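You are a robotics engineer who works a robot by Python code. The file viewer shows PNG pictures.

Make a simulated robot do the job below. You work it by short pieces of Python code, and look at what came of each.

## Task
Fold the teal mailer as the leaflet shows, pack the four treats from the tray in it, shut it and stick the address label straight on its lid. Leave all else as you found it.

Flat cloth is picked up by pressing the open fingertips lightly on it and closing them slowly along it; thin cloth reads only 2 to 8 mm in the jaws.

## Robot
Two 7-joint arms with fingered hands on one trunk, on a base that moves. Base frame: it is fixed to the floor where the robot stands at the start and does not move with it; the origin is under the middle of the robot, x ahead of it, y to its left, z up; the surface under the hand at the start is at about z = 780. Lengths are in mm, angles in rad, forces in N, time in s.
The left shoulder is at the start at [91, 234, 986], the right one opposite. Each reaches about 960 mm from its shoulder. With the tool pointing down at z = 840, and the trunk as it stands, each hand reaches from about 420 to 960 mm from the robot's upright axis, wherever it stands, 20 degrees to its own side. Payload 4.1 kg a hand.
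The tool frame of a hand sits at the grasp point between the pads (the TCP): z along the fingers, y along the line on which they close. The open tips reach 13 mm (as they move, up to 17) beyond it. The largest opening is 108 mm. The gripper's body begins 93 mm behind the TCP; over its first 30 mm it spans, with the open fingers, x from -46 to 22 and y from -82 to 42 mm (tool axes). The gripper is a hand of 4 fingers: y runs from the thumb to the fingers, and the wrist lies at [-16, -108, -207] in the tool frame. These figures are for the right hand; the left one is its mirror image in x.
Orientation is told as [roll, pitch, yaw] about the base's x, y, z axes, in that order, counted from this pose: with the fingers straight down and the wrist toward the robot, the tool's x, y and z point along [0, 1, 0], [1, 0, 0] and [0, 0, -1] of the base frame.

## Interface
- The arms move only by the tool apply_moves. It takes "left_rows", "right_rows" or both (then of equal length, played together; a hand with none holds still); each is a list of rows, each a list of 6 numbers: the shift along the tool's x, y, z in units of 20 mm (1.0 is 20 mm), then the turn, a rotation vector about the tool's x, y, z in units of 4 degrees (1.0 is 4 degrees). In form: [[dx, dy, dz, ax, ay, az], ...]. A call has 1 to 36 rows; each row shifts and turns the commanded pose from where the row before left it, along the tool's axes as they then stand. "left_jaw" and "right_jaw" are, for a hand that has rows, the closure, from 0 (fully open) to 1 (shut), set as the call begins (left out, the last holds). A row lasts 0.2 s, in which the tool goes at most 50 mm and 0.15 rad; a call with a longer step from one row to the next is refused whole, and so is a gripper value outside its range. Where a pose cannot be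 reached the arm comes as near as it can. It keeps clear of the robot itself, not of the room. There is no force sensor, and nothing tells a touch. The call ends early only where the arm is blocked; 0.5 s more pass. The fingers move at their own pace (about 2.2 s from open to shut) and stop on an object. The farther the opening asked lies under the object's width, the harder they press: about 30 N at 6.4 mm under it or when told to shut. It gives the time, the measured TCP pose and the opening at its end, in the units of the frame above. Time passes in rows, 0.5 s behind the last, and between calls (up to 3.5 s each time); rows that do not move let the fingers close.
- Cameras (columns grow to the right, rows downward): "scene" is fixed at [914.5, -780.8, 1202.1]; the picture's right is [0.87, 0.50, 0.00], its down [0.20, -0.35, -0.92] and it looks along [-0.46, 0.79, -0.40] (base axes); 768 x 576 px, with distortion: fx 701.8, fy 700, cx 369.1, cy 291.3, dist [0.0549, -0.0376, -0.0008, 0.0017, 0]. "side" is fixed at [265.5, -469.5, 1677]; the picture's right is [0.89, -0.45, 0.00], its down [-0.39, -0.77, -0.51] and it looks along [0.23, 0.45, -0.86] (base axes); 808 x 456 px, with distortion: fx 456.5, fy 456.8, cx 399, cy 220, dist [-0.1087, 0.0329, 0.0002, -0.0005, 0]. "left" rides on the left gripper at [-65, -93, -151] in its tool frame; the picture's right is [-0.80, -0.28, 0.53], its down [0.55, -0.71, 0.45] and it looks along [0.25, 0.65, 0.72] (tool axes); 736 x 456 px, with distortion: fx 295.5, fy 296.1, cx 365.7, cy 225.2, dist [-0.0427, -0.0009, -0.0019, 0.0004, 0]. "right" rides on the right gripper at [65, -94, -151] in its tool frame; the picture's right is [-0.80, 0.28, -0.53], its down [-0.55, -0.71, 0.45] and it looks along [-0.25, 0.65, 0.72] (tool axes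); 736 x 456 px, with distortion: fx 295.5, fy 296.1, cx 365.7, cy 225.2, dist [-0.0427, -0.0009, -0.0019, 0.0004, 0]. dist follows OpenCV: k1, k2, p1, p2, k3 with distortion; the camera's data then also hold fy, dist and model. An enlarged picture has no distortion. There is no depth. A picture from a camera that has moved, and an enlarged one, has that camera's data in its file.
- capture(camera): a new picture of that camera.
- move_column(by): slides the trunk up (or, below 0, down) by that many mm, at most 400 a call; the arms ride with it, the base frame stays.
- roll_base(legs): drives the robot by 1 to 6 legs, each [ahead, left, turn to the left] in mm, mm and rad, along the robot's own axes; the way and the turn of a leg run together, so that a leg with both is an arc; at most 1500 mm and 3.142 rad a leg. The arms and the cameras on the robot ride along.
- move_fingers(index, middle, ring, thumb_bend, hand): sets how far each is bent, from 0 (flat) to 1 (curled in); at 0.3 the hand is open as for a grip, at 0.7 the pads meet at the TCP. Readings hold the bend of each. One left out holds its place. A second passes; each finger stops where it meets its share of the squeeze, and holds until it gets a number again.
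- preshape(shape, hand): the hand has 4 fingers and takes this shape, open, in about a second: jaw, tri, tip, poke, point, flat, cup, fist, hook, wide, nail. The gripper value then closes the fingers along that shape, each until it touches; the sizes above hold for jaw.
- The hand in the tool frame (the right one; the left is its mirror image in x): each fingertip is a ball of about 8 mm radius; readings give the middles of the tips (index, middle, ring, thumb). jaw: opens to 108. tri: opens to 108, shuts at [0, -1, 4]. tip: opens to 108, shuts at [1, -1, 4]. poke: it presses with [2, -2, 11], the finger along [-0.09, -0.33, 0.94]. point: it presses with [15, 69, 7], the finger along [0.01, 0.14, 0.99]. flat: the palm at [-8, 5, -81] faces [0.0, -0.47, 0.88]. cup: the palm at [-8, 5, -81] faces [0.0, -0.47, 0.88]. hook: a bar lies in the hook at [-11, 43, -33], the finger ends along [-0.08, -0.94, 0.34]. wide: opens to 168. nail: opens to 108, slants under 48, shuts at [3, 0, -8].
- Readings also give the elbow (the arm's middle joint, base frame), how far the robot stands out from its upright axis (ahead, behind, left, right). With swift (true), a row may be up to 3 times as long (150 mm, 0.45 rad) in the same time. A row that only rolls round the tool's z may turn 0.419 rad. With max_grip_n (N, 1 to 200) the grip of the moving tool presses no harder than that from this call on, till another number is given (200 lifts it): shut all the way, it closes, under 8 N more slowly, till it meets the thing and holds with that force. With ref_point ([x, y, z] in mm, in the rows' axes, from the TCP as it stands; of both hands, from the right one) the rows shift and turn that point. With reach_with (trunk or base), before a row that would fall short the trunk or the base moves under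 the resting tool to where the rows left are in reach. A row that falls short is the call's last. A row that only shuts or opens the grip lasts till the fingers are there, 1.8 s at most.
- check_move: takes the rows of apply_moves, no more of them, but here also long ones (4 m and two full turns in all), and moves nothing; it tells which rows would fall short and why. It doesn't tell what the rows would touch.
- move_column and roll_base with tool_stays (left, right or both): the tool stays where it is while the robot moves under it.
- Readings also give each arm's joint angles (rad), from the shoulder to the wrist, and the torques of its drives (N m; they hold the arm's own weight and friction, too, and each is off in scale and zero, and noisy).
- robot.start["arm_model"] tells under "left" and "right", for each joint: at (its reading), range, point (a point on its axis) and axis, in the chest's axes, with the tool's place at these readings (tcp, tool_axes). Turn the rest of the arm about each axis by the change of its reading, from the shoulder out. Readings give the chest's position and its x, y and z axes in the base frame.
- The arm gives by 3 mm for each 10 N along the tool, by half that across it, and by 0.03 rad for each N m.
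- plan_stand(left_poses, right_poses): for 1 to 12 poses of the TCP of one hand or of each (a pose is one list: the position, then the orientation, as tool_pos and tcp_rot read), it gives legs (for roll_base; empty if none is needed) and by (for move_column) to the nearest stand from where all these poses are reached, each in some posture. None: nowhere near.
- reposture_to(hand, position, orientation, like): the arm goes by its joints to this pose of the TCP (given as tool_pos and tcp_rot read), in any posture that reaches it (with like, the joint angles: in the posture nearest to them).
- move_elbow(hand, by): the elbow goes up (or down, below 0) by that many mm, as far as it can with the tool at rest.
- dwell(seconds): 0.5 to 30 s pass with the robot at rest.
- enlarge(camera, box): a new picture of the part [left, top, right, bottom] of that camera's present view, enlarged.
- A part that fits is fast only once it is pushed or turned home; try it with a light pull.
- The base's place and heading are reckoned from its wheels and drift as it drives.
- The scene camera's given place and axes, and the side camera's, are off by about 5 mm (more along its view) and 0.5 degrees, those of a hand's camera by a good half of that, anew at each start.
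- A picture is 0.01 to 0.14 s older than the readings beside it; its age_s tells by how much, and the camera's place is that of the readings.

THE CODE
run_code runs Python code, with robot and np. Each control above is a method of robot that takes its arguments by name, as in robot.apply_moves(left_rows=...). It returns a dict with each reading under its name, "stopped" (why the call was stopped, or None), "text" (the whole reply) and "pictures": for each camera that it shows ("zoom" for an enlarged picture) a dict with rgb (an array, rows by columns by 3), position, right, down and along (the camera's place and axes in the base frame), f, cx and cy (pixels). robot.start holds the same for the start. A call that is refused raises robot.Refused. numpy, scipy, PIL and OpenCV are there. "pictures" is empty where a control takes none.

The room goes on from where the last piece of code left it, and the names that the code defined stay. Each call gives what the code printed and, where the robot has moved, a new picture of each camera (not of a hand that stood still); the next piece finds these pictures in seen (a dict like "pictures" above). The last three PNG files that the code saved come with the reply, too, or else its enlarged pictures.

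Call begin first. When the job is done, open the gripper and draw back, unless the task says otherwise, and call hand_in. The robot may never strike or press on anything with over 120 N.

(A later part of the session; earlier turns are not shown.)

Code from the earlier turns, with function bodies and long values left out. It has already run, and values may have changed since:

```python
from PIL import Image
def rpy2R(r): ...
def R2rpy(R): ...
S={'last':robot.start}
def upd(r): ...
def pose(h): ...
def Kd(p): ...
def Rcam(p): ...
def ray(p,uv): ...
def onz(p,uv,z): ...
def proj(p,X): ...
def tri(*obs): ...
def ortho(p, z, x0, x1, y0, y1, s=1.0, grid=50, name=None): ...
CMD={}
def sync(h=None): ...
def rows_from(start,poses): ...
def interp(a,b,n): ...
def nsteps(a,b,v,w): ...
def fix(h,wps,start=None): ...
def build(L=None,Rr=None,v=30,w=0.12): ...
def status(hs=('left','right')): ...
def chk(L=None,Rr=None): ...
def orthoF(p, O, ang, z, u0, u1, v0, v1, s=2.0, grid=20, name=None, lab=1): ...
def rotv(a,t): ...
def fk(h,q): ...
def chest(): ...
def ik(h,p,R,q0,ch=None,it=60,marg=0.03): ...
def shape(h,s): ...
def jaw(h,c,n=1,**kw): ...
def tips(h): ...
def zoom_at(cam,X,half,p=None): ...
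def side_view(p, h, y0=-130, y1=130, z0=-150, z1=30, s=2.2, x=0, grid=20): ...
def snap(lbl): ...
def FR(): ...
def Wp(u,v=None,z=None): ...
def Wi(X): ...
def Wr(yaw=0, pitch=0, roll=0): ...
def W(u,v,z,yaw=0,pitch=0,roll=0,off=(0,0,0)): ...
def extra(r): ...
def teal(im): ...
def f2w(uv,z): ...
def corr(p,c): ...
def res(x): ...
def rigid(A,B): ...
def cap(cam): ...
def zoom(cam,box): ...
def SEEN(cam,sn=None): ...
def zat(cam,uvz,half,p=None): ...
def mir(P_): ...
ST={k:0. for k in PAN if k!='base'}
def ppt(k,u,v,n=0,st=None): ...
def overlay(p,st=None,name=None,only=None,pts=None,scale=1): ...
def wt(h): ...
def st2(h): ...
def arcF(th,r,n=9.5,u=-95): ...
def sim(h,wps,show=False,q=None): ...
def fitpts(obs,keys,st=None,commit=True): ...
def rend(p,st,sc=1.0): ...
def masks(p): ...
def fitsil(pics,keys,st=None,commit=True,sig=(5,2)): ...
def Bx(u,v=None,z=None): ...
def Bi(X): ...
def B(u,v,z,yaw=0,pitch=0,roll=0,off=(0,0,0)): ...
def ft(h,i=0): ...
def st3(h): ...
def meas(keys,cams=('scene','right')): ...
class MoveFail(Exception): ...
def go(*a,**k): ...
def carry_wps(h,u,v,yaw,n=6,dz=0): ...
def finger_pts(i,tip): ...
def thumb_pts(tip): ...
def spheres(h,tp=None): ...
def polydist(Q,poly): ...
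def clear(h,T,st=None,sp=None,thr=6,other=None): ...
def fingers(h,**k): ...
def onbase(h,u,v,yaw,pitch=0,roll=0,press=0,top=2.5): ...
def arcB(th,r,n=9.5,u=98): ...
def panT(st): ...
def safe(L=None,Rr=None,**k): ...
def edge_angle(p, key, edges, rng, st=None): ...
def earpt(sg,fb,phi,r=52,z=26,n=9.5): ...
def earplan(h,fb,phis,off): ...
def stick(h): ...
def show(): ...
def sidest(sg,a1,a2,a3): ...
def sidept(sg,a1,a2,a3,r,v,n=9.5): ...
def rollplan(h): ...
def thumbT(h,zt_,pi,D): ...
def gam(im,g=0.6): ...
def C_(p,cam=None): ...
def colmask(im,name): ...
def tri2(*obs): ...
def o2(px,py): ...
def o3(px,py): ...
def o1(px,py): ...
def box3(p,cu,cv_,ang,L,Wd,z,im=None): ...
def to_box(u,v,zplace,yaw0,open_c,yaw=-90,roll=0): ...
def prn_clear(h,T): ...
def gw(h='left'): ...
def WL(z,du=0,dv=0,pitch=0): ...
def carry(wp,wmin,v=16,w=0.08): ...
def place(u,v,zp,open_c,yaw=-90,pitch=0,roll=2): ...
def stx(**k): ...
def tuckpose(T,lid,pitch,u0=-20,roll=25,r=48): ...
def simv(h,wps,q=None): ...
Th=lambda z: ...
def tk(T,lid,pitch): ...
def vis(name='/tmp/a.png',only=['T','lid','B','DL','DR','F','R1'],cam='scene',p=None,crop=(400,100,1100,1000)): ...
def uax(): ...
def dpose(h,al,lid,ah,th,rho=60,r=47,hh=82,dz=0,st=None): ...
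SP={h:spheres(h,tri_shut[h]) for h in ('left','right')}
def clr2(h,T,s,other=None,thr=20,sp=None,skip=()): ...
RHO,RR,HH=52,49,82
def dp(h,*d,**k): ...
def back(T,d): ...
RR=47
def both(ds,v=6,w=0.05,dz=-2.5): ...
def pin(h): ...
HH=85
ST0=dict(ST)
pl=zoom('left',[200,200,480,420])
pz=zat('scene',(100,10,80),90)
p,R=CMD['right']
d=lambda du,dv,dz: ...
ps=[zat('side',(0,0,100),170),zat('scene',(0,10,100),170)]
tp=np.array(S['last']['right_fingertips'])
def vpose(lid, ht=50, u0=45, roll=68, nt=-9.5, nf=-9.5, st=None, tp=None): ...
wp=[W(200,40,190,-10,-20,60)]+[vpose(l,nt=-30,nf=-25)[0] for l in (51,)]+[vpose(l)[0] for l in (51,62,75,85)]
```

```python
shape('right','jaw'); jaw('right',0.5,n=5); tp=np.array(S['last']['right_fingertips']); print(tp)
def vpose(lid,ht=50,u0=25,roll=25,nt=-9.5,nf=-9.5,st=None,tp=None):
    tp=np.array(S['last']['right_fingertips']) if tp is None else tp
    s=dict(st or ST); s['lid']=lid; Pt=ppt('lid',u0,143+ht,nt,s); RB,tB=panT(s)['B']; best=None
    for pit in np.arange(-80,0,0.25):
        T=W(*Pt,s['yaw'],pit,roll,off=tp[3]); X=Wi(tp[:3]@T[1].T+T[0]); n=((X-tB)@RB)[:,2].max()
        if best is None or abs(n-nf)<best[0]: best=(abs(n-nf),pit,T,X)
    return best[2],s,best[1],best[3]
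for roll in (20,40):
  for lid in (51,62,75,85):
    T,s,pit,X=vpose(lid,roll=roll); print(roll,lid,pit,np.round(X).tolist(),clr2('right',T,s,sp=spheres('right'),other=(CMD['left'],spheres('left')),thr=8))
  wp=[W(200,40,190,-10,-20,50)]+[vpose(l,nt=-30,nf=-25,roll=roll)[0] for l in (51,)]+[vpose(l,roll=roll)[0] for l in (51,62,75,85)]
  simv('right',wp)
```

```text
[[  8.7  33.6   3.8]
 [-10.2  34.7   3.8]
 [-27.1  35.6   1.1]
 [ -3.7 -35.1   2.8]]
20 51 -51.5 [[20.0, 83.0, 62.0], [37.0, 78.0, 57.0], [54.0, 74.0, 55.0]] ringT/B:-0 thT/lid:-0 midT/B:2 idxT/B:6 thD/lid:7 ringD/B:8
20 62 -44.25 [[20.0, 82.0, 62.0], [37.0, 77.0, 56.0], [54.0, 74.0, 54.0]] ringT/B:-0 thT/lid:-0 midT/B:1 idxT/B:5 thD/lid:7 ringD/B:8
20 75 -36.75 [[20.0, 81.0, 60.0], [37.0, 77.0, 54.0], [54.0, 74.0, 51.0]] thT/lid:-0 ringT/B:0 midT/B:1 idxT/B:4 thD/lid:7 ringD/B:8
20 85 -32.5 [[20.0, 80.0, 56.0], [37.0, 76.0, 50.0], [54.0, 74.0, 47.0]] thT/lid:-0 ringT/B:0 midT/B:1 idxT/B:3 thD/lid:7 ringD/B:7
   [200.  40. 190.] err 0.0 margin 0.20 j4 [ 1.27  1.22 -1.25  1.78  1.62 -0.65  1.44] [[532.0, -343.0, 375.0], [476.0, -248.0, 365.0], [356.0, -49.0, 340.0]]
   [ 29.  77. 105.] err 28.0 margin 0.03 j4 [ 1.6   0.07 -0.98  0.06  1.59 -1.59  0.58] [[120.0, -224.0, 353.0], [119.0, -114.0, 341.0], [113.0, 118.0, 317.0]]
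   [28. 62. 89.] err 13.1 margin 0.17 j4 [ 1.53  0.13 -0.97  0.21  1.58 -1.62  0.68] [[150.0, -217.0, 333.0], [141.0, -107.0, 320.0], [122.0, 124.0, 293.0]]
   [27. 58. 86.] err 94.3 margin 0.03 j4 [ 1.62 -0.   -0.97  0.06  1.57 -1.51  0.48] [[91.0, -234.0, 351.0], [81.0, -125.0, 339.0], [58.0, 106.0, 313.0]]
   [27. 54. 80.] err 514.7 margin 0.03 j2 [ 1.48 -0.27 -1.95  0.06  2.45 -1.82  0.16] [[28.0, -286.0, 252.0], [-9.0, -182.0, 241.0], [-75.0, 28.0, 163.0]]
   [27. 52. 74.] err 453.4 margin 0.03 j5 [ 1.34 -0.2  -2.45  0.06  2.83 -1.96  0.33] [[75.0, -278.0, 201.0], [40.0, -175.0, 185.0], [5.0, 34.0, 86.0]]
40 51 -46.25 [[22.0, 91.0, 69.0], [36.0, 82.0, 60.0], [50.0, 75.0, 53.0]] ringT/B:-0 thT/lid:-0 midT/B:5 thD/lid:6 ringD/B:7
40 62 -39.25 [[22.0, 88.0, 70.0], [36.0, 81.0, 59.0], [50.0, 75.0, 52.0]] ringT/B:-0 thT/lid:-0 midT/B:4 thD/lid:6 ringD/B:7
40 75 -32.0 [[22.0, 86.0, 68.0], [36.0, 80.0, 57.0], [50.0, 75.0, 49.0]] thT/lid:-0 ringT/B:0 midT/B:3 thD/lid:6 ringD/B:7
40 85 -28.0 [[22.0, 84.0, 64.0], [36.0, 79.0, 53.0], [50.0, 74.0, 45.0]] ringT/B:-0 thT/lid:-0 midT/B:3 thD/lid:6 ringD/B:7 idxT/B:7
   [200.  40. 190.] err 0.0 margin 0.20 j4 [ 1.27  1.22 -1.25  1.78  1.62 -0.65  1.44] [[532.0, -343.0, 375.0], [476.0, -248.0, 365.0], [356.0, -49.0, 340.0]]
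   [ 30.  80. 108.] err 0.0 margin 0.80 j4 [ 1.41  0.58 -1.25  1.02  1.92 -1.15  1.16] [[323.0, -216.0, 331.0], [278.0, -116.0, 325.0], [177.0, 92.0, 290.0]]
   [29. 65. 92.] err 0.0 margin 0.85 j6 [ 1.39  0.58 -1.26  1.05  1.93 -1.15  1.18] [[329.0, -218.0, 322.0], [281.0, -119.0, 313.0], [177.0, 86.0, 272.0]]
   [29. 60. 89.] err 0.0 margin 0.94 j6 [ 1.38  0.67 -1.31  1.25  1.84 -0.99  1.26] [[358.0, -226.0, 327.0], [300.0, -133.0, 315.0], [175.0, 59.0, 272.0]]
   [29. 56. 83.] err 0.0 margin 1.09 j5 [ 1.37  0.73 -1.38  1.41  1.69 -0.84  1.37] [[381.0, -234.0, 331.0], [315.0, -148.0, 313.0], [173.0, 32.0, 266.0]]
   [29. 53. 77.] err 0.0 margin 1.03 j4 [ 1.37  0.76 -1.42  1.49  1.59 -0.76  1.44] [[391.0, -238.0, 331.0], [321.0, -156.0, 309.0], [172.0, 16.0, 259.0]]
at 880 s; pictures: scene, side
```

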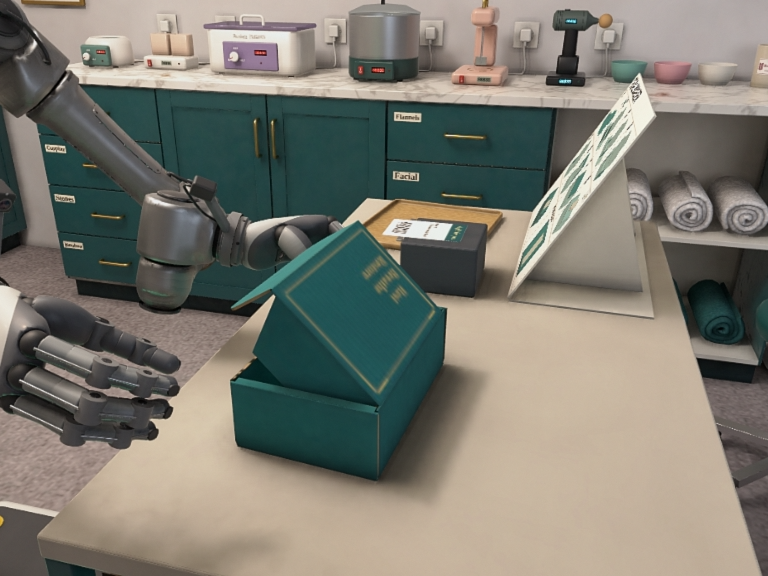

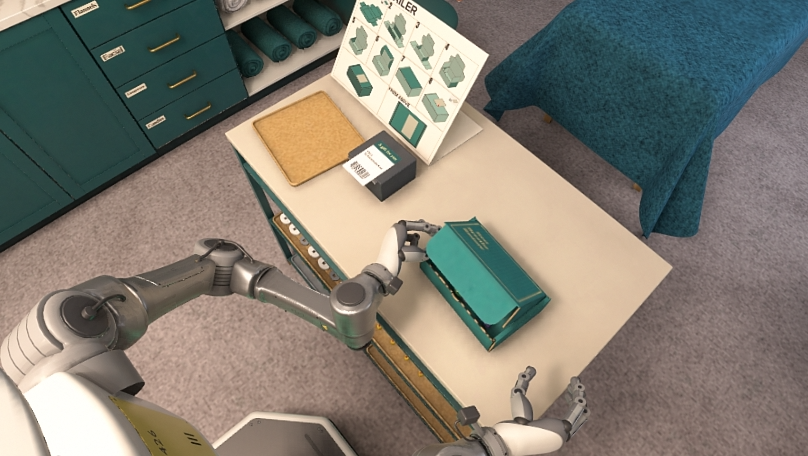

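```python
VK=dict(u0=12,roll=42)
wp=[W(230,-30,180,-35,0,50),W(170,70,190,-8,-25,48),vpose(51,nt=-40,nf=-30,**VK)[0]]
for a,b in zip([CMD['right']]+wp[:-1],wp):
    for T in interp(a,b,4): 
        c=clr2('right',T,ST,sp=spheres('right'),thr=15)
        if c: print(np.round(Wi(T[0])),c)
safe(Rr=wp,v=20,w=0.1,rj=0.5,max_grip_n=200)
go(Rr=[vpose(51,nt=-14,nf=-13,**VK)[0]],v=6); go(Rr=[vpose(51,nt=-9.5,nf=-11,**VK)[0]],v=2); st3('right'); st3('left')
R,t=panT(ST)['lid']; print(np.round((wt('right')[3]-t)@R,1)); R,t=panT(ST)['B']; print(np.round((wt('right')[:3]-t)@R,1))
pz=zat('scene',(20,40,90),100); Image.fromarray(gam(pz['rgb'])).save('/tmp/a.png')
```

```text
right tcp [13.1 73.  94.2] err [2.  0.1 1.4] tips [[4.7, 99.9, 71.5], [18.3, 91.1, 63.1], [32.7, 85.3, 55.9], [13.8, 44.6, 115.4]] w 53.9 q [ 1.24  0.56 -0.98  1.16  1.64 -1.23  1.3 ]
left tcp [-105.7  -23.7   92. ] err [2.  1.6 0.7] tips [[-109.0, -11.7, 102.1], [-111.5, -22.5, 82.6], [-131.6, -95.2, 93.8], [-96.4, -25.1, 90.4]] w 0.0 q [ 0.52  0.51 -1.    1.95 -0.61 -1.5   2.6 ]
[ 13.8 193.8 -10.3]
[[  4.7 142.5 -24.9]
 [ 18.3 133.7 -16.6]
 [ 32.7 126.1 -11.2]]
at 889 s; pictures: scene, right, side, a.png
```

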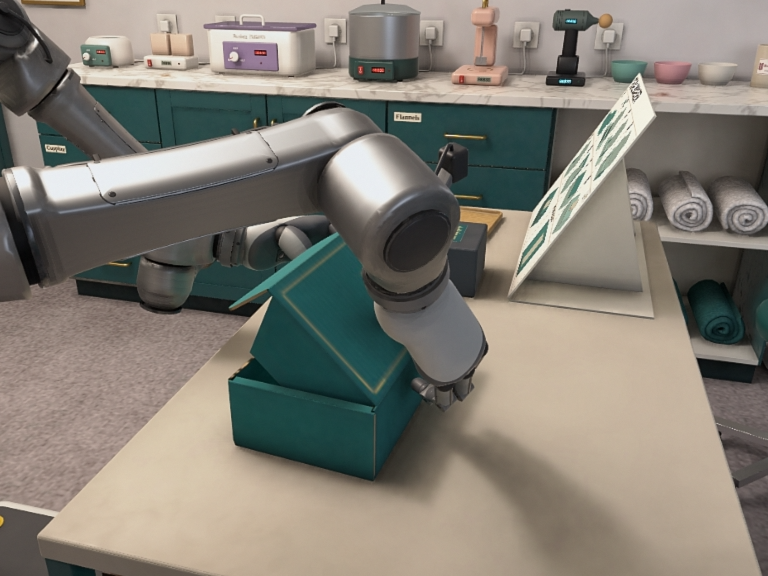

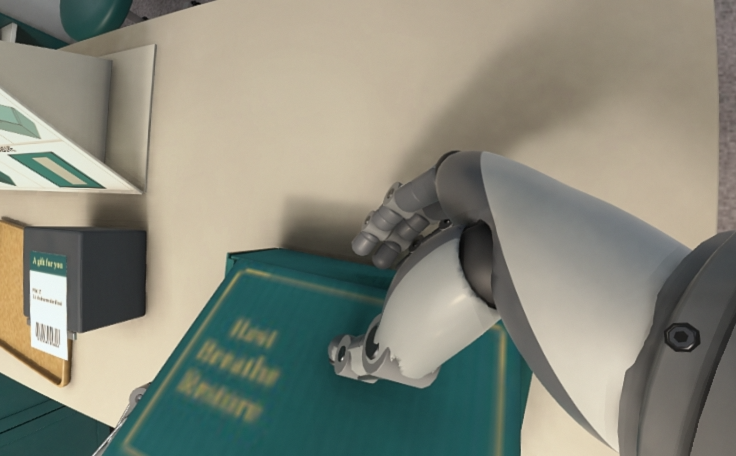

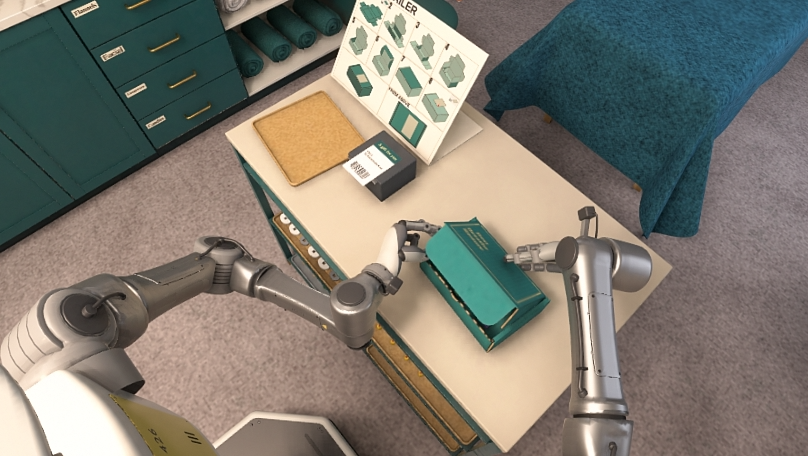

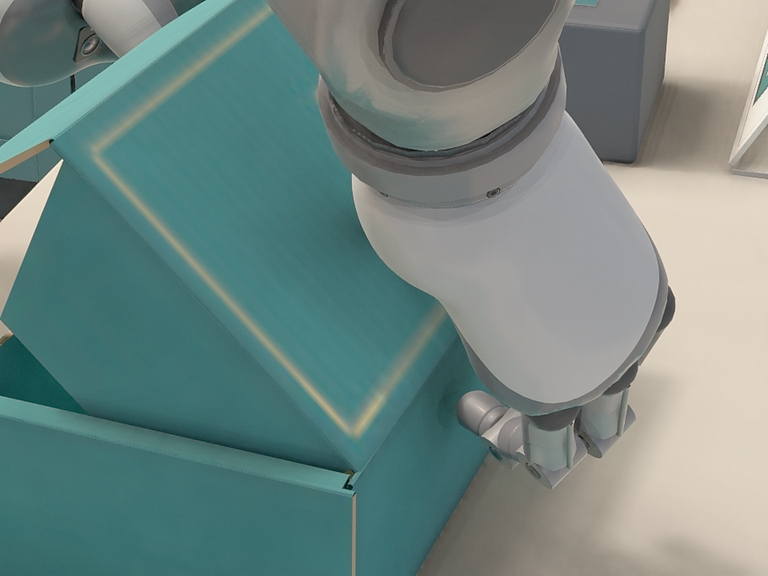

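```python
jaw('left',0.8,n=4); st3('left')
p,R=CMD['left']; d=lambda du,dv,dz:(Wp(*(Wi(p)+[du,dv,dz])),R)
go(L=[d(-3,-12,3),d(-10,-35,5),d(-60,-70,15)],v=6)
safe(L=[W(-200,-80,140,0,15,-45)],v=20,w=0.1); st3('left'); st3('right')
ps=[zat('side',(0,0,100),170),zat('scene',(0,10,100),170),cap('left')]
fitsil(ps,['u','v','yaw','lid'],commit=True,sig=(5,2))
overlay(ps[0],name='/tmp/a.png',only=['T','lid','B','DL','DR','F','R1','L1']); overlay(ps[1],name='/tmp/b.png',only=['T','lid','B','DR','F','R1','R2']); overlay(ps[2],name='/tmp/c.png',only=['T','lid','B','DL','F','L1','L2']);
```

```text
left tcp [-104.3  -24.2   91.2] err [ 3.3  0.9 -0.1] tips [[-116.4, -10.0, 101.3], [-123.6, -17.2, 83.5], [-122.3, -88.0, 88.3], [-86.3, -29.7, 87.2]] w 22.1 q [ 0.52  0.51 -1.    1.95 -0.61 -1.49  2.6 ]
left tcp [-194.   -88.1  140.3] err [0.3 1.2 0.3] tips [[-184.7, -71.0, 148.7], [-200.6, -67.6, 136.3], [-254.1, -107.4, 160.3], [-191.2, -105.8, 133.4]] w 22.2 q [ 0.71  1.39 -1.11  2.13  0.   -0.26  2.19]
right tcp [12.2 74.1 93.2] err [1.2 1.4 0.4] tips [[3.8, 100.9, 70.3], [17.4, 92.1, 62.0], [31.8, 86.2, 54.8], [12.9, 45.9, 114.6]] w 54.0 q [ 1.25  0.56 -0.99  1.16  1.66 -1.23  1.3 ]
{'u': -0.5, 'v': -7.5, 'yaw': -5.5, 'lid': 48.1}
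at 898 s; pictures: scene, left, side, a.png, b.png, c.png
```

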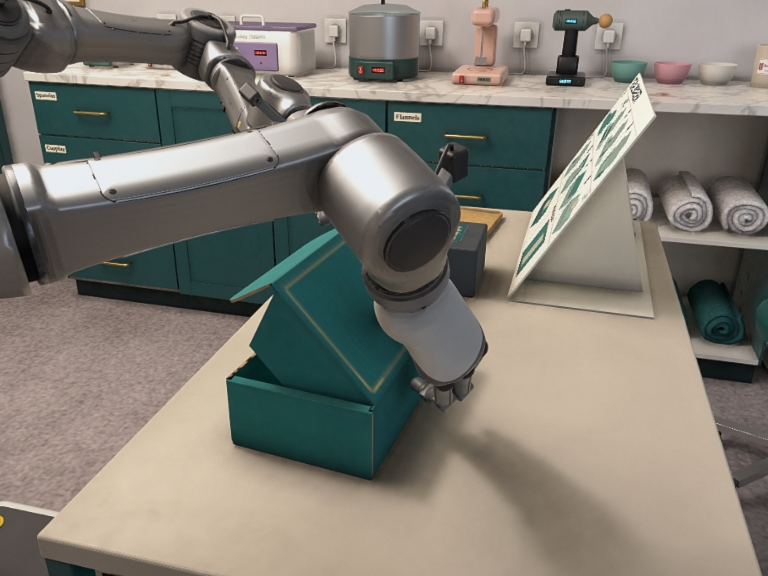

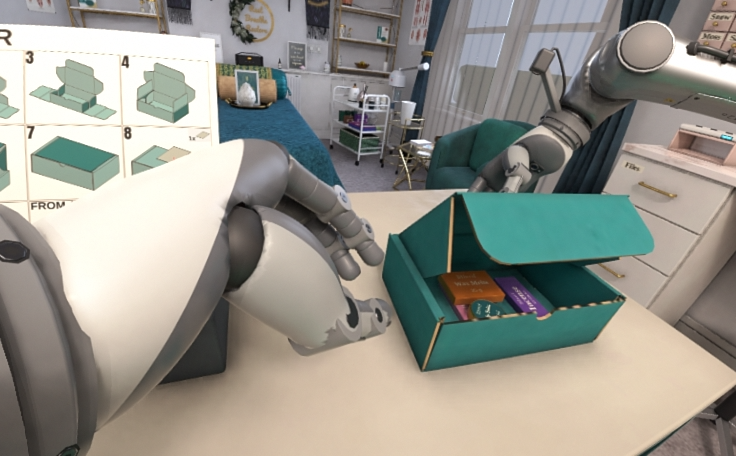

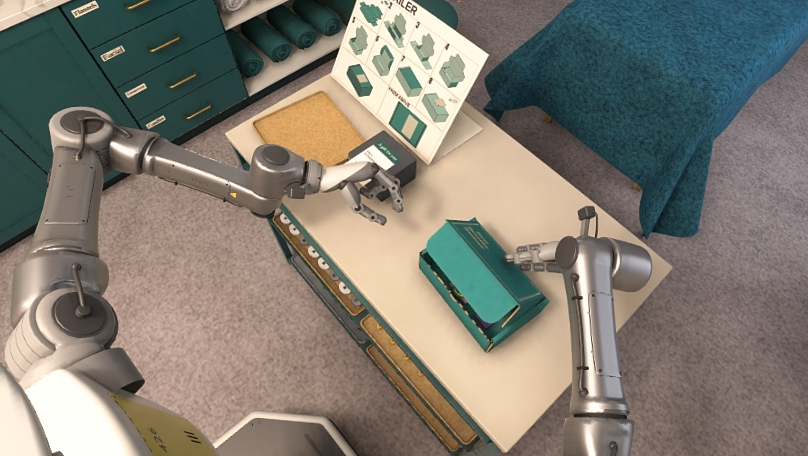

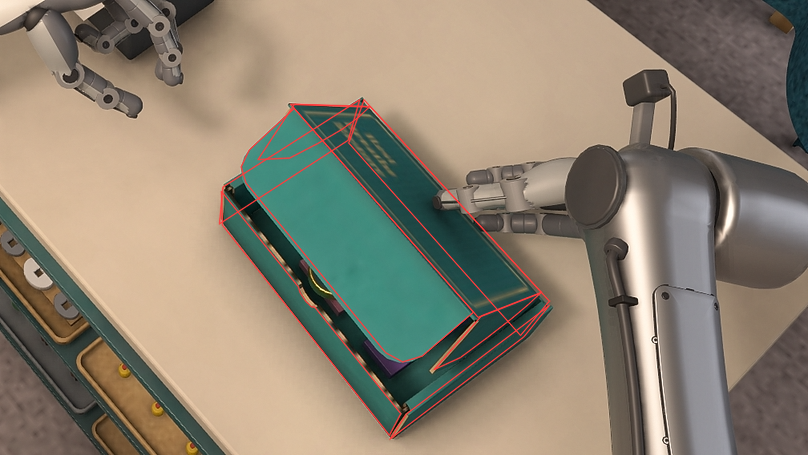

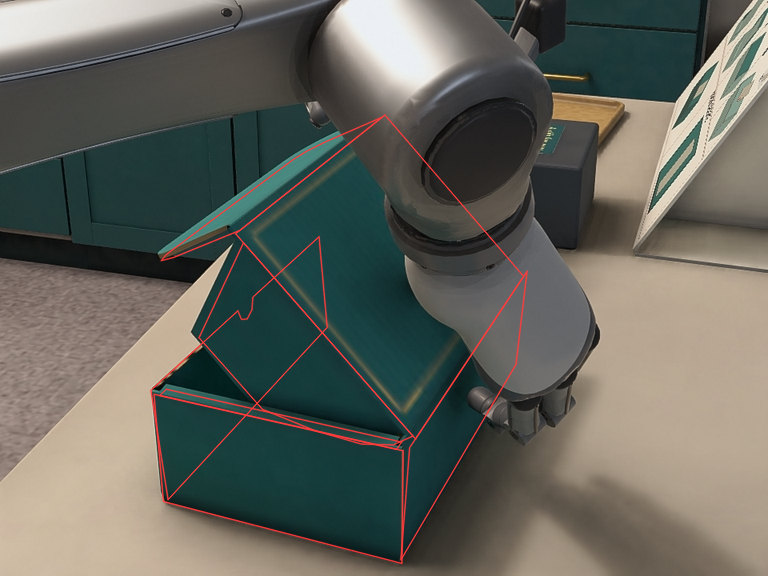

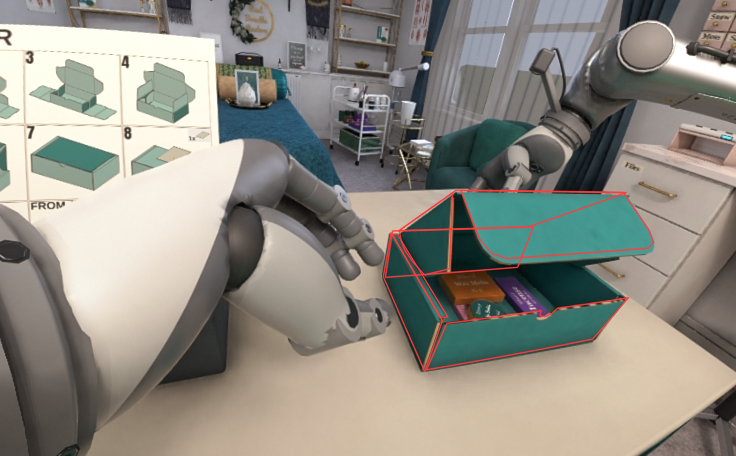

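```python
shape('left','poke'); upd(robot.dwell(seconds=0.6)); print(S['last']['left_fingertips'])
def ppose(lid,T,r=45,u0=18,n=-9.5,yaw=-75,pitch=10,roll=50,st=None):
    s=dict(st or ST); s.update(lid=lid,T=T); return W(*ppt('T',u0,282+r,n,s),s['yaw']+yaw,pitch,roll,off=ft('left')),s
SEQ=[(49,74),(55,85),(60,98),(66,100),(72,100)]
for l,T in SEQ:
    P,s=ppose(l,T); Tr=vpose(l,**VK)[0]
    print(l,T,np.round(Bi(Wi(P[0]))),'tip',np.round(Bi(ppt('T',0,346,0,s))),clr2('left',P,s,sp=spheres('left'),other=(Tr,spheres('right')),thr=20))
print('front top',np.round(Bi(ppt('F',0,-142.5,1.5)),1))
simv('left',[W(-120,-120,190,-45,10,0),ppose(49,74,n=-45)[0]]+[ppose(*a)[0] for a in SEQ])
```

```text
[[-2.1, 1.9, 3.2], [9.5, -3.9, -49.6], [26.4, -6.9, -59.7], [-6.4, -3.3, -44.1]]
49 74 [ 16. -70. 159.] tip [ -0. -80. 139.] idxT/T:0 idxD/T:5 idxM/T:10
55 85 [ 16. -74. 136.] tip [  0. -78. 113.] idxT/T:0 idxD/T:5 idxM/T:10
60 98 [ 16. -71. 116.] tip [ -0. -69.  92.] idxT/T:-0 idxD/T:4 idxM/T:9
66 100 [ 16. -73. 100.] tip [  0. -68.  76.] idxT/T:0 idxD/T:4 idxM/T:9 idxT/F:16 idxD/F:20
72 100 [ 16. -74.  85.] tip [ -0. -67.  61.] idxT/T:0 idxT/F:1 idxD/T:4 idxD/F:4 idxM/T:8 idxM/F:9 ringP/T:16
front top [ -0.  -74.5  72.9]
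   [-120. -120.  190.] err 0.0 margin 0.19 j4 [ 1.92  1.28 -2.14  2.32  0.56 -0.38  1.36] [[-500.0, -366.0, 518.0], [-427.0, -309.0, 458.0], [-232.0, -209.0, 375.0]]
   [  7. -96. 190.] err 0.0 margin 0.18 j4 [ 1.81  0.89 -2.07  2.28 -0.14 -0.88  1.19] [[-392.0, -264.0, 481.0], [-311.0, -241.0, 410.0], [-99.0, -264.0, 315.0]]
   [  9. -79. 159.] err 0.0 margin 0.27 j4 [ 1.74  0.85 -2.07  2.2  -0.2  -0.86  1.2 ] [[-388.0, -253.0, 453.0], [-309.0, -228.0, 381.0], [-97.0, -247.0, 284.0]]
   [  8. -82. 136.] err 0.0 margin 0.33 j4 [ 1.68  0.83 -2.07  2.18 -0.24 -0.89  1.2 ] [[-387.0, -248.0, 433.0], [-308.0, -225.0, 359.0], [-97.0, -250.0, 261.0]]
   [  8. -79. 116.] err 0.0 margin 0.37 j4 [ 1.64  0.81 -2.07  2.14 -0.28 -0.89  1.21] [[-385.0, -244.0, 415.0], [-307.0, -222.0, 340.0], [-97.0, -247.0, 241.0]]
   [  8. -81. 100.] err 0.0 margin 0.39 j4 [ 1.6   0.79 -2.08  2.13 -0.31 -0.9   1.22] [[-383.0, -241.0, 401.0], [-307.0, -221.0, 324.0], [-97.0, -249.0, 224.0]]
   [  8. -83.  85.] err 0.0 margin 0.41 j4 [ 1.57  0.78 -2.08  2.11 -0.34 -0.91  1.22] [[-382.0, -239.0, 387.0], [-306.0, -220.0, 309.0], [-98.0, -251.0, 209.0]]
at 900 s; pictures: scene, left, side
```

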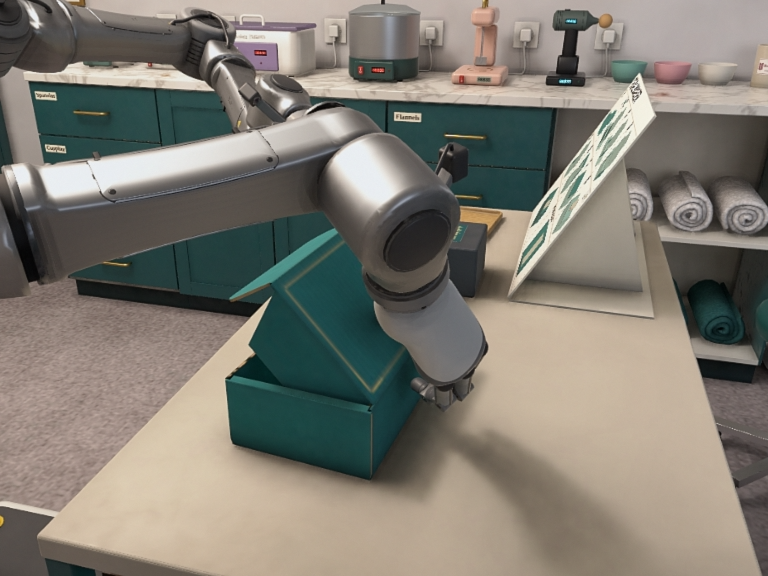

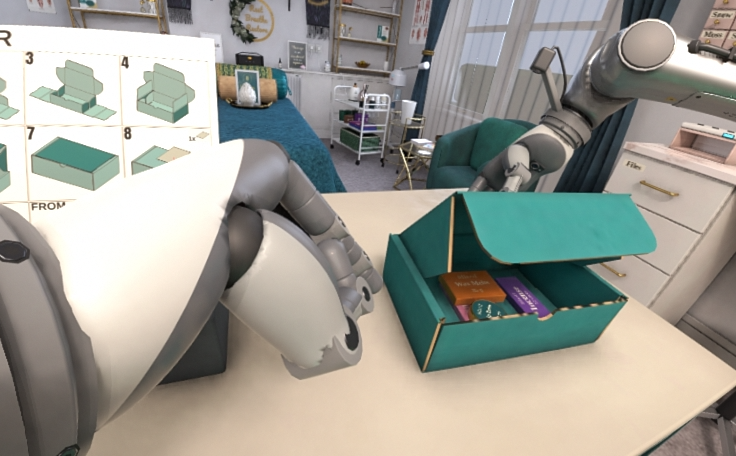

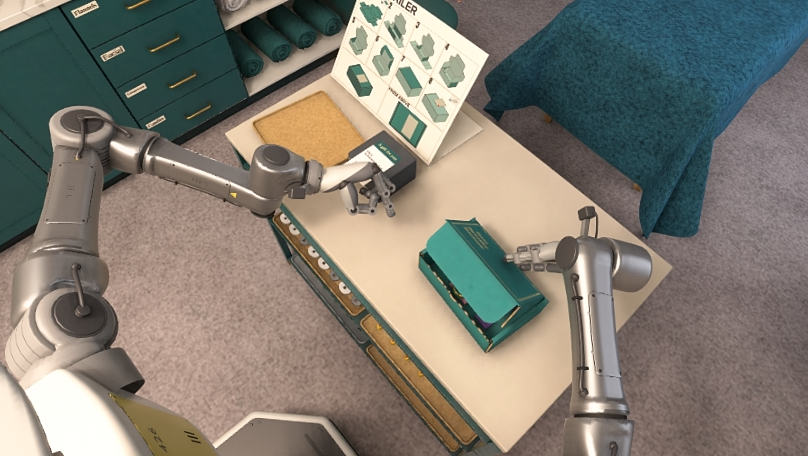

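```python
safe(L=[W(-120,-120,190,-45,10,0),ppose(49,74,n=-45)[0],ppose(49,74,n=-18)[0]],v=20,w=0.1); st3('left'); st3('right')
def refit(keys=('u','v','yaw','lid'),cams=('side','scene'),extra=(),commit=True,sig=(4,2)):
    ps=[zat('side',(0,0,90),170),zat('scene',(0,0,90),170)]+[cap(c) for c in extra]
    fitsil(ps,list(keys),commit=commit,sig=sig)
    overlay(ps[0],name='/tmp/a.png',only=['T','lid','B','F','R1','L1']); overlay(ps[1],name='/tmp/b.png',only=['T','lid','DR','F','R1','R2']); return ps
ps=refit(keys=('u','v','yaw','lid','tx'))
```

```text
left tcp [ 18.2 -71.7 168.7] err [2.5 2.3 1.8] tips [[20.3, -70.0, 165.4], [16.4, -105.3, 206.6], [9.4, -103.9, 225.3], [21.1, -110.2, 191.3]] w 0.0 q [ 1.74  0.86 -2.04  2.23 -0.16 -0.88  1.17]
right tcp [11.5 75.5 92.5] err [ 1.5  0.  -0.3] tips [[2.4, 102.1, 69.7], [16.2, 93.6, 61.3], [30.7, 88.0, 54.1], [12.9, 48.6, 114.9]] w 54.5 q [ 1.25  0.57 -0.99  1.17  1.66 -1.23  1.3 ]
{'u': 0.6, 'v': -8.3, 'yaw': -5.2, 'lid': 45.2, 'tx': 2.3}
at 905 s; pictures: scene, left, side, a.png, b.png
```

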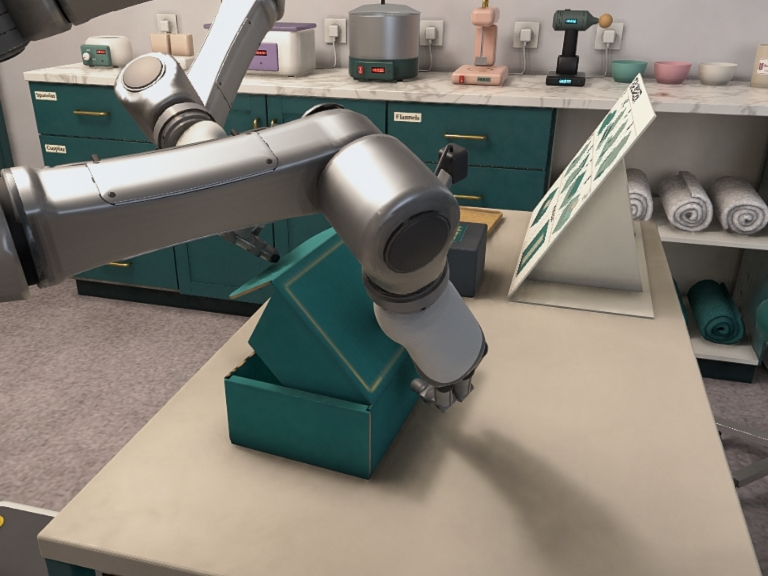

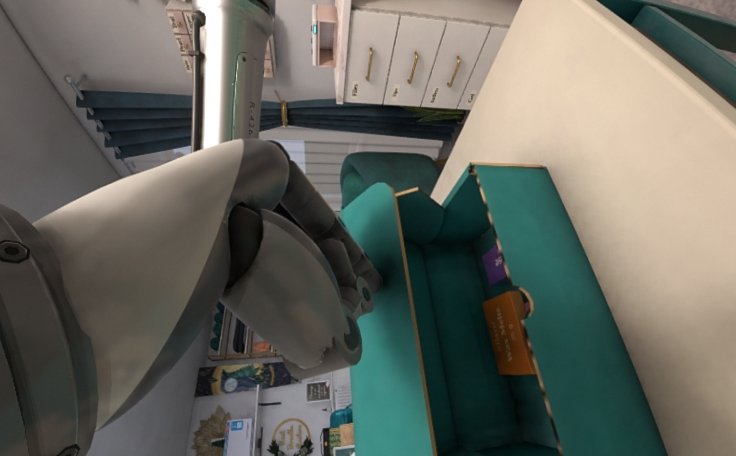

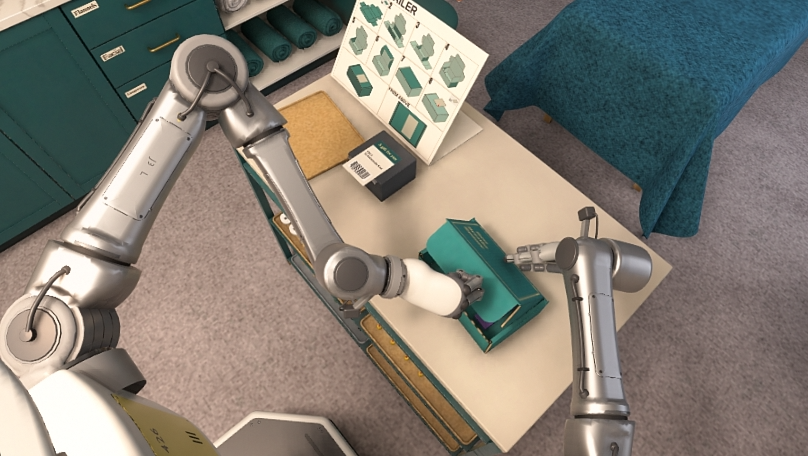

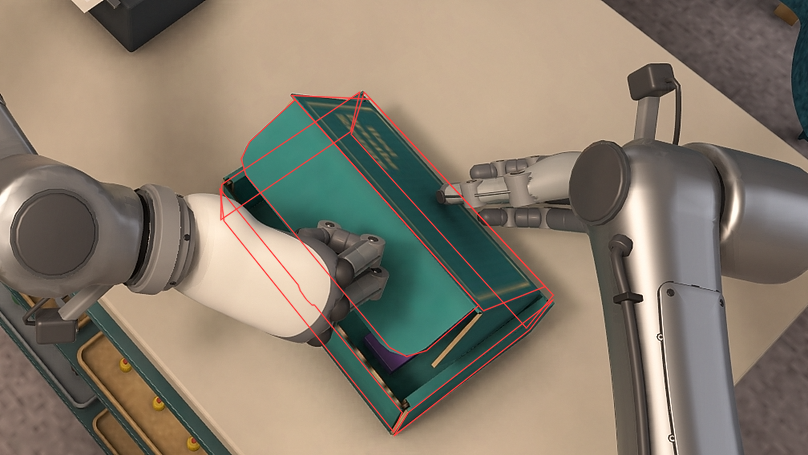

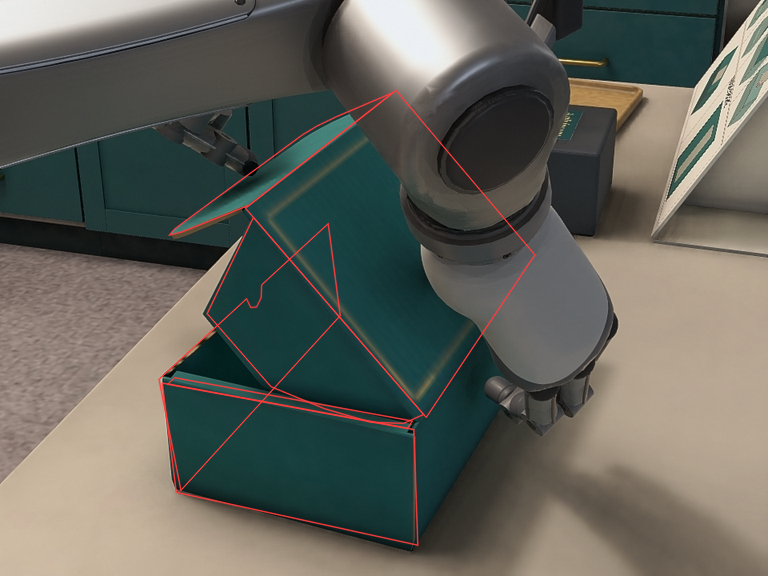

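```python
ST.update(u=0.3,v=-9.5,yaw=-5.5,tx=0,lid=47,T=74)
def step(lid,T,nt=-9.5,n=-9.5,r=45,v=3,dl=0,nf=-9.5):
    go(L=[ppose(lid,T,n=n,r=r)[0]],Rr=[vpose(lid+dl,nt=nt,nf=nf,**VK)[0]],v=v,w=0.04)
    print(lid,T,'errL',np.round(Wi(pose('left')[0])-Wi(CMD['left'][0]),1),'errR',np.round(Wi(pose('right')[0])-Wi(CMD['right'][0]),1),np.round(ft('left'),1),np.round(ft('right',3),1),np.round(ft('right',2),1))
step(48,76,nt=-10.5); step(52,86); step(57,94); step(60,99)
ST.update(lid=60,T=97)
ps=refit(keys=('u','v','yaw','lid','T'),commit=False)
```

```text
48 76 errL [ 2.8  2.6 -1.3] errR [0.9 0.3 0.1] [-2.4 -1.9  1.7] [ -2.6 -33.9   2.6] [-27.1  35.6   1.1]
52 86 errL [3.1 0.4 2. ] errR [ 1.4  0.6 -0.7] [-1.5  2.   3.5] [ -3.1 -36.    3.5] [-27.1  35.6   1.1]
57 94 errL [3.4 0.5 0.8] errR [2.4 0.7 0.5] [-4.3 -8.3 -1.6] [ -3.2 -34.5   2.3] [-27.1  35.6   1.1]
60 99 errL [2.6 1.3 0.8] errR [ 2.2  0.8 -0.7] [-3.5 -9.8 -1.7] [ -3.  -34.    2.9] [-27.1  35.6   1.1]
{'u': -1.2, 'v': -10.1, 'yaw': -6.4, 'lid': 58.8, 'T': 103.4}
at 911 s; pictures: scene, right, left, side, a.png, b.png
```

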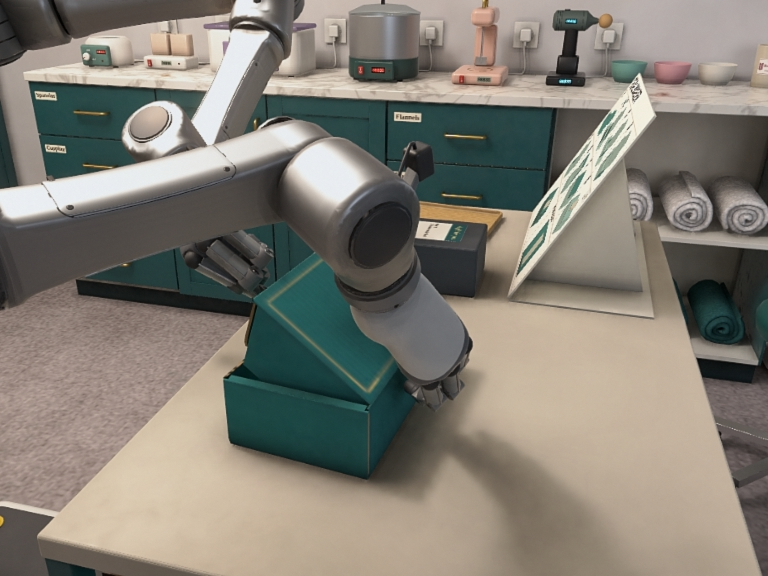

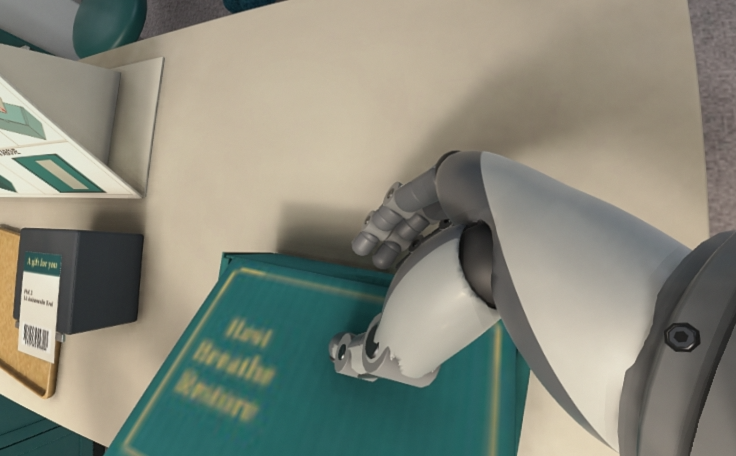

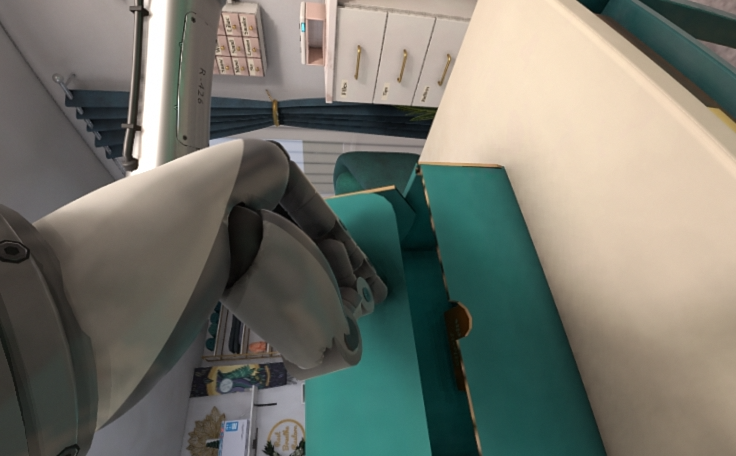

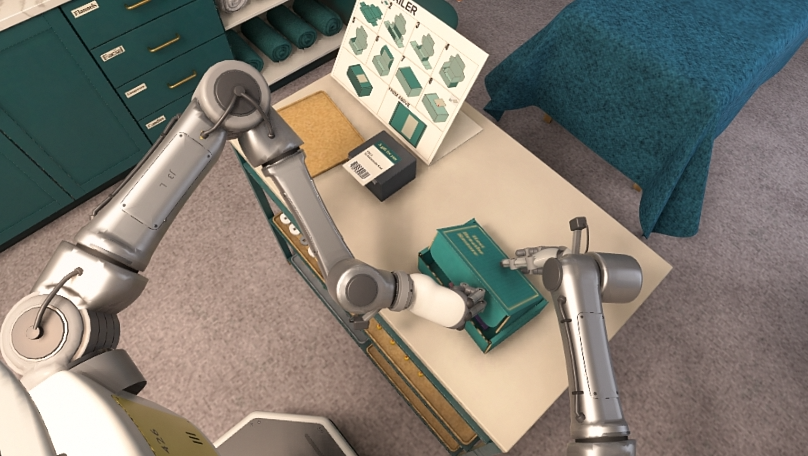

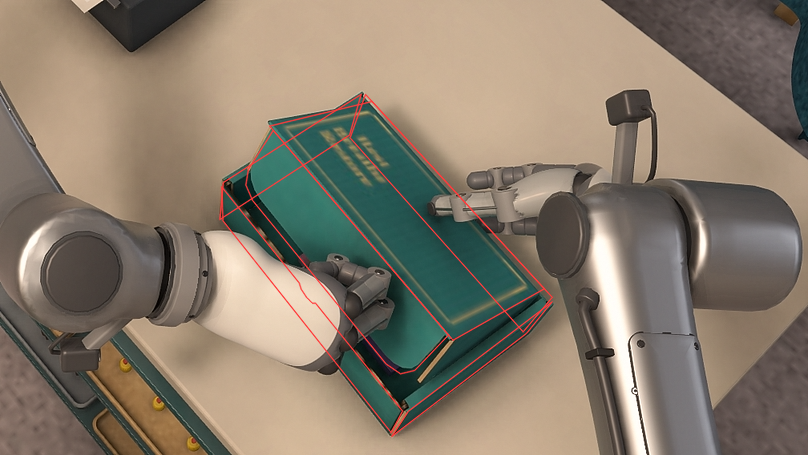

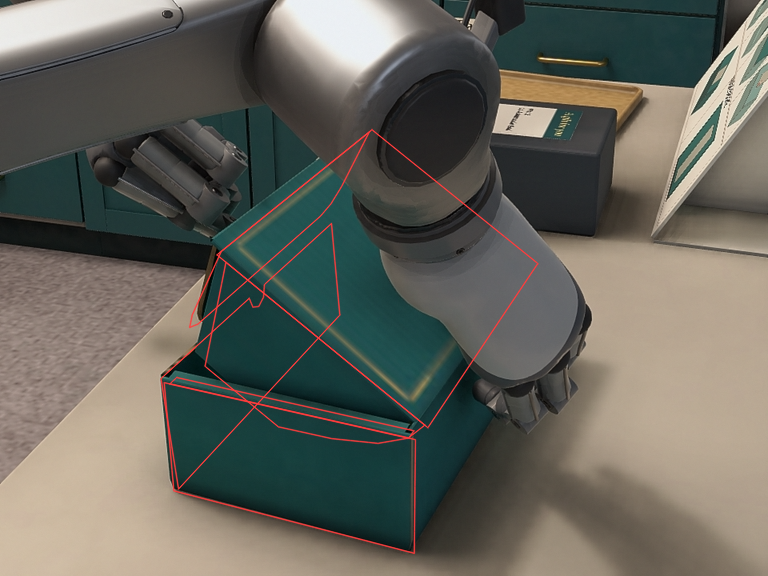

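```python
ST.update(u=0.3,v=-9.5,yaw=-5.5,tx=0)
FO=np.array([-3.8,-9.0,-1.6])
def ppose(lid,T,r=45,u0=18,n=-9.5,yaw=-75,pitch=10,roll=50,st=None):
    s=dict(st or ST); s.update(lid=lid,T=T); return W(*ppt('T',u0,282+r,n,s),s['yaw']+yaw,pitch,roll,off=FO),s
step(64,99,dl=1); step(68,98,dl=1.5)
pl=zoom('left',[330,130,600,400]); Image.fromarray(gam(pl['rgb'])).save('/tmp/c.png')
ST.update(lid=68,T=101)
ps=refit(keys=('u','v','yaw','lid'),commit=False)
```

```text
64 99 errL [1.8 0.8 1. ] errR [2.  1.6 1.2] [-3.8 -6.7 -0.7] [ -3.1 -35.7   2.6] [-27.1  35.6   1.1]
68 98 errL [3.4 0.8 1.7] errR [3.1 1.5 1.5] [-4.  -8.2  0.5] [ -4.4 -36.8   3.5] [-27.1  35.6   1.1]
{'u': -0.6, 'v': -10.7, 'yaw': -5.4, 'lid': 61.9}
at 914 s; pictures: scene, right, left, side, c.png, a.png, b.png
```

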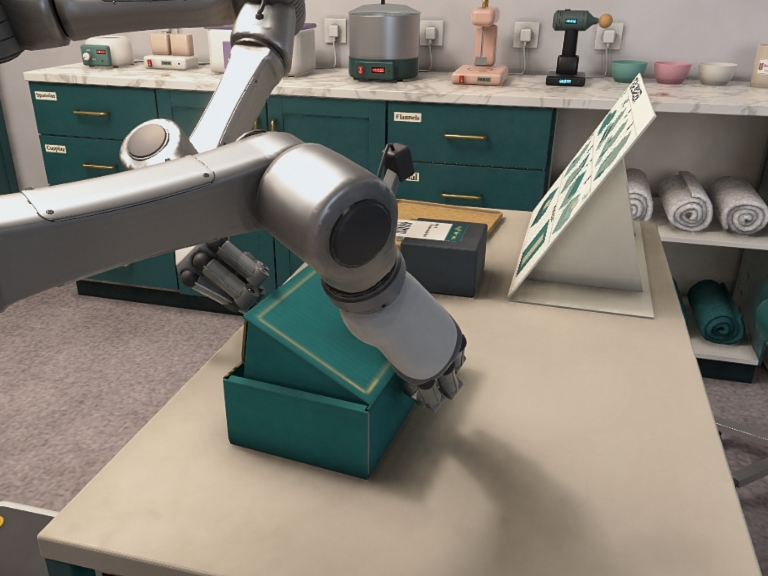

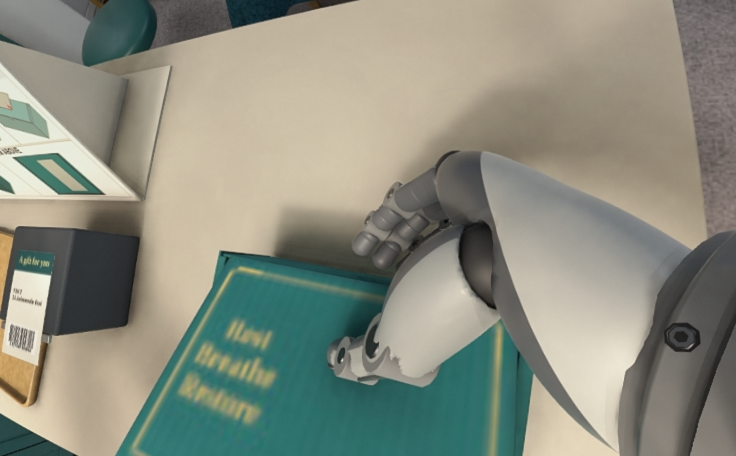

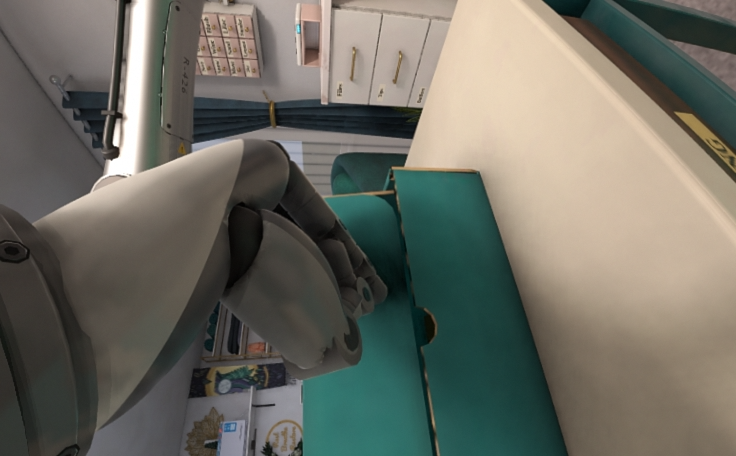

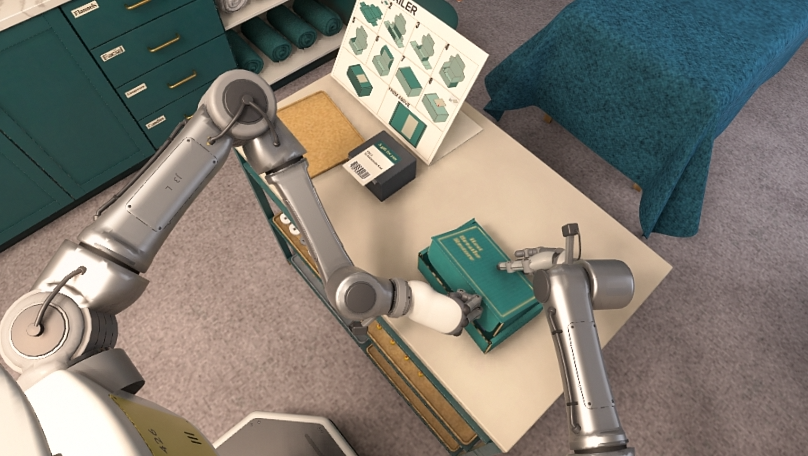

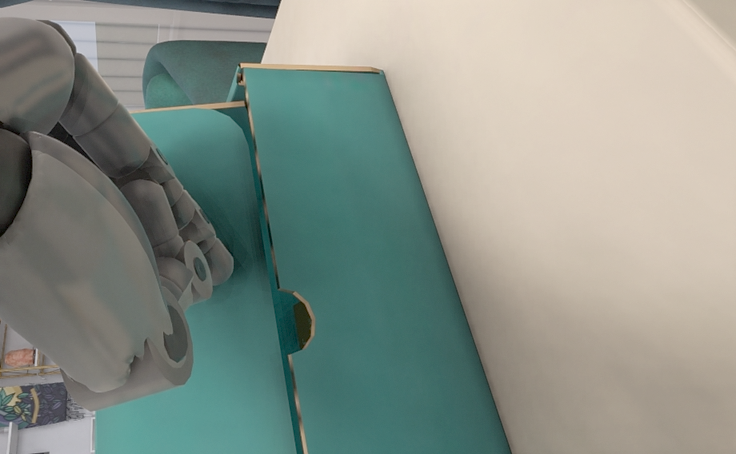

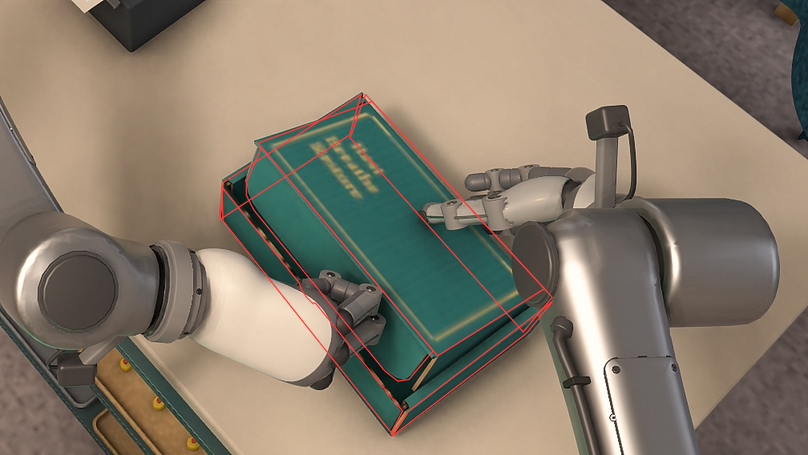

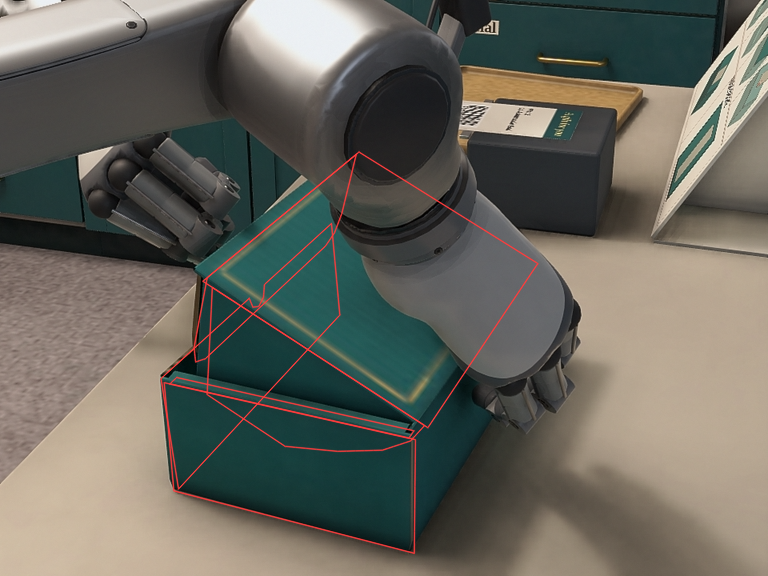

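```python
ST.update(u=0.3,v=-9.5,yaw=-5.5,tx=0)
step(71,97,dl=4); step(71,97,dl=9)
pl=zoom('left',[330,130,600,400]); Image.fromarray(gam(pl['rgb'])).save('/tmp/c.png')
ST.update(lid=74,T=101)
ps=refit(keys=('u','v','yaw','lid'),commit=False)
```

```text
71 97 errL [2.1 0.7 2.4] errR [ 2.2 -1.3  2.7] [-4.  -8.2  0.5] [ -3.2 -36.3   3.5] [-27.1  35.6   1.1]
71 97 errL [ 3.3 -0.5  2.8] errR [ 0.7 -0.2  4.8] [-3.6 -7.  -0.4] [ -2.9 -35.3   2.5] [-27.1  35.6   1.1]
{'u': -0.7, 'v': -9.9, 'yaw': -5.9, 'lid': 69.1}
at 916 s; pictures: scene, right, left, side, c.png, a.png, b.png
```

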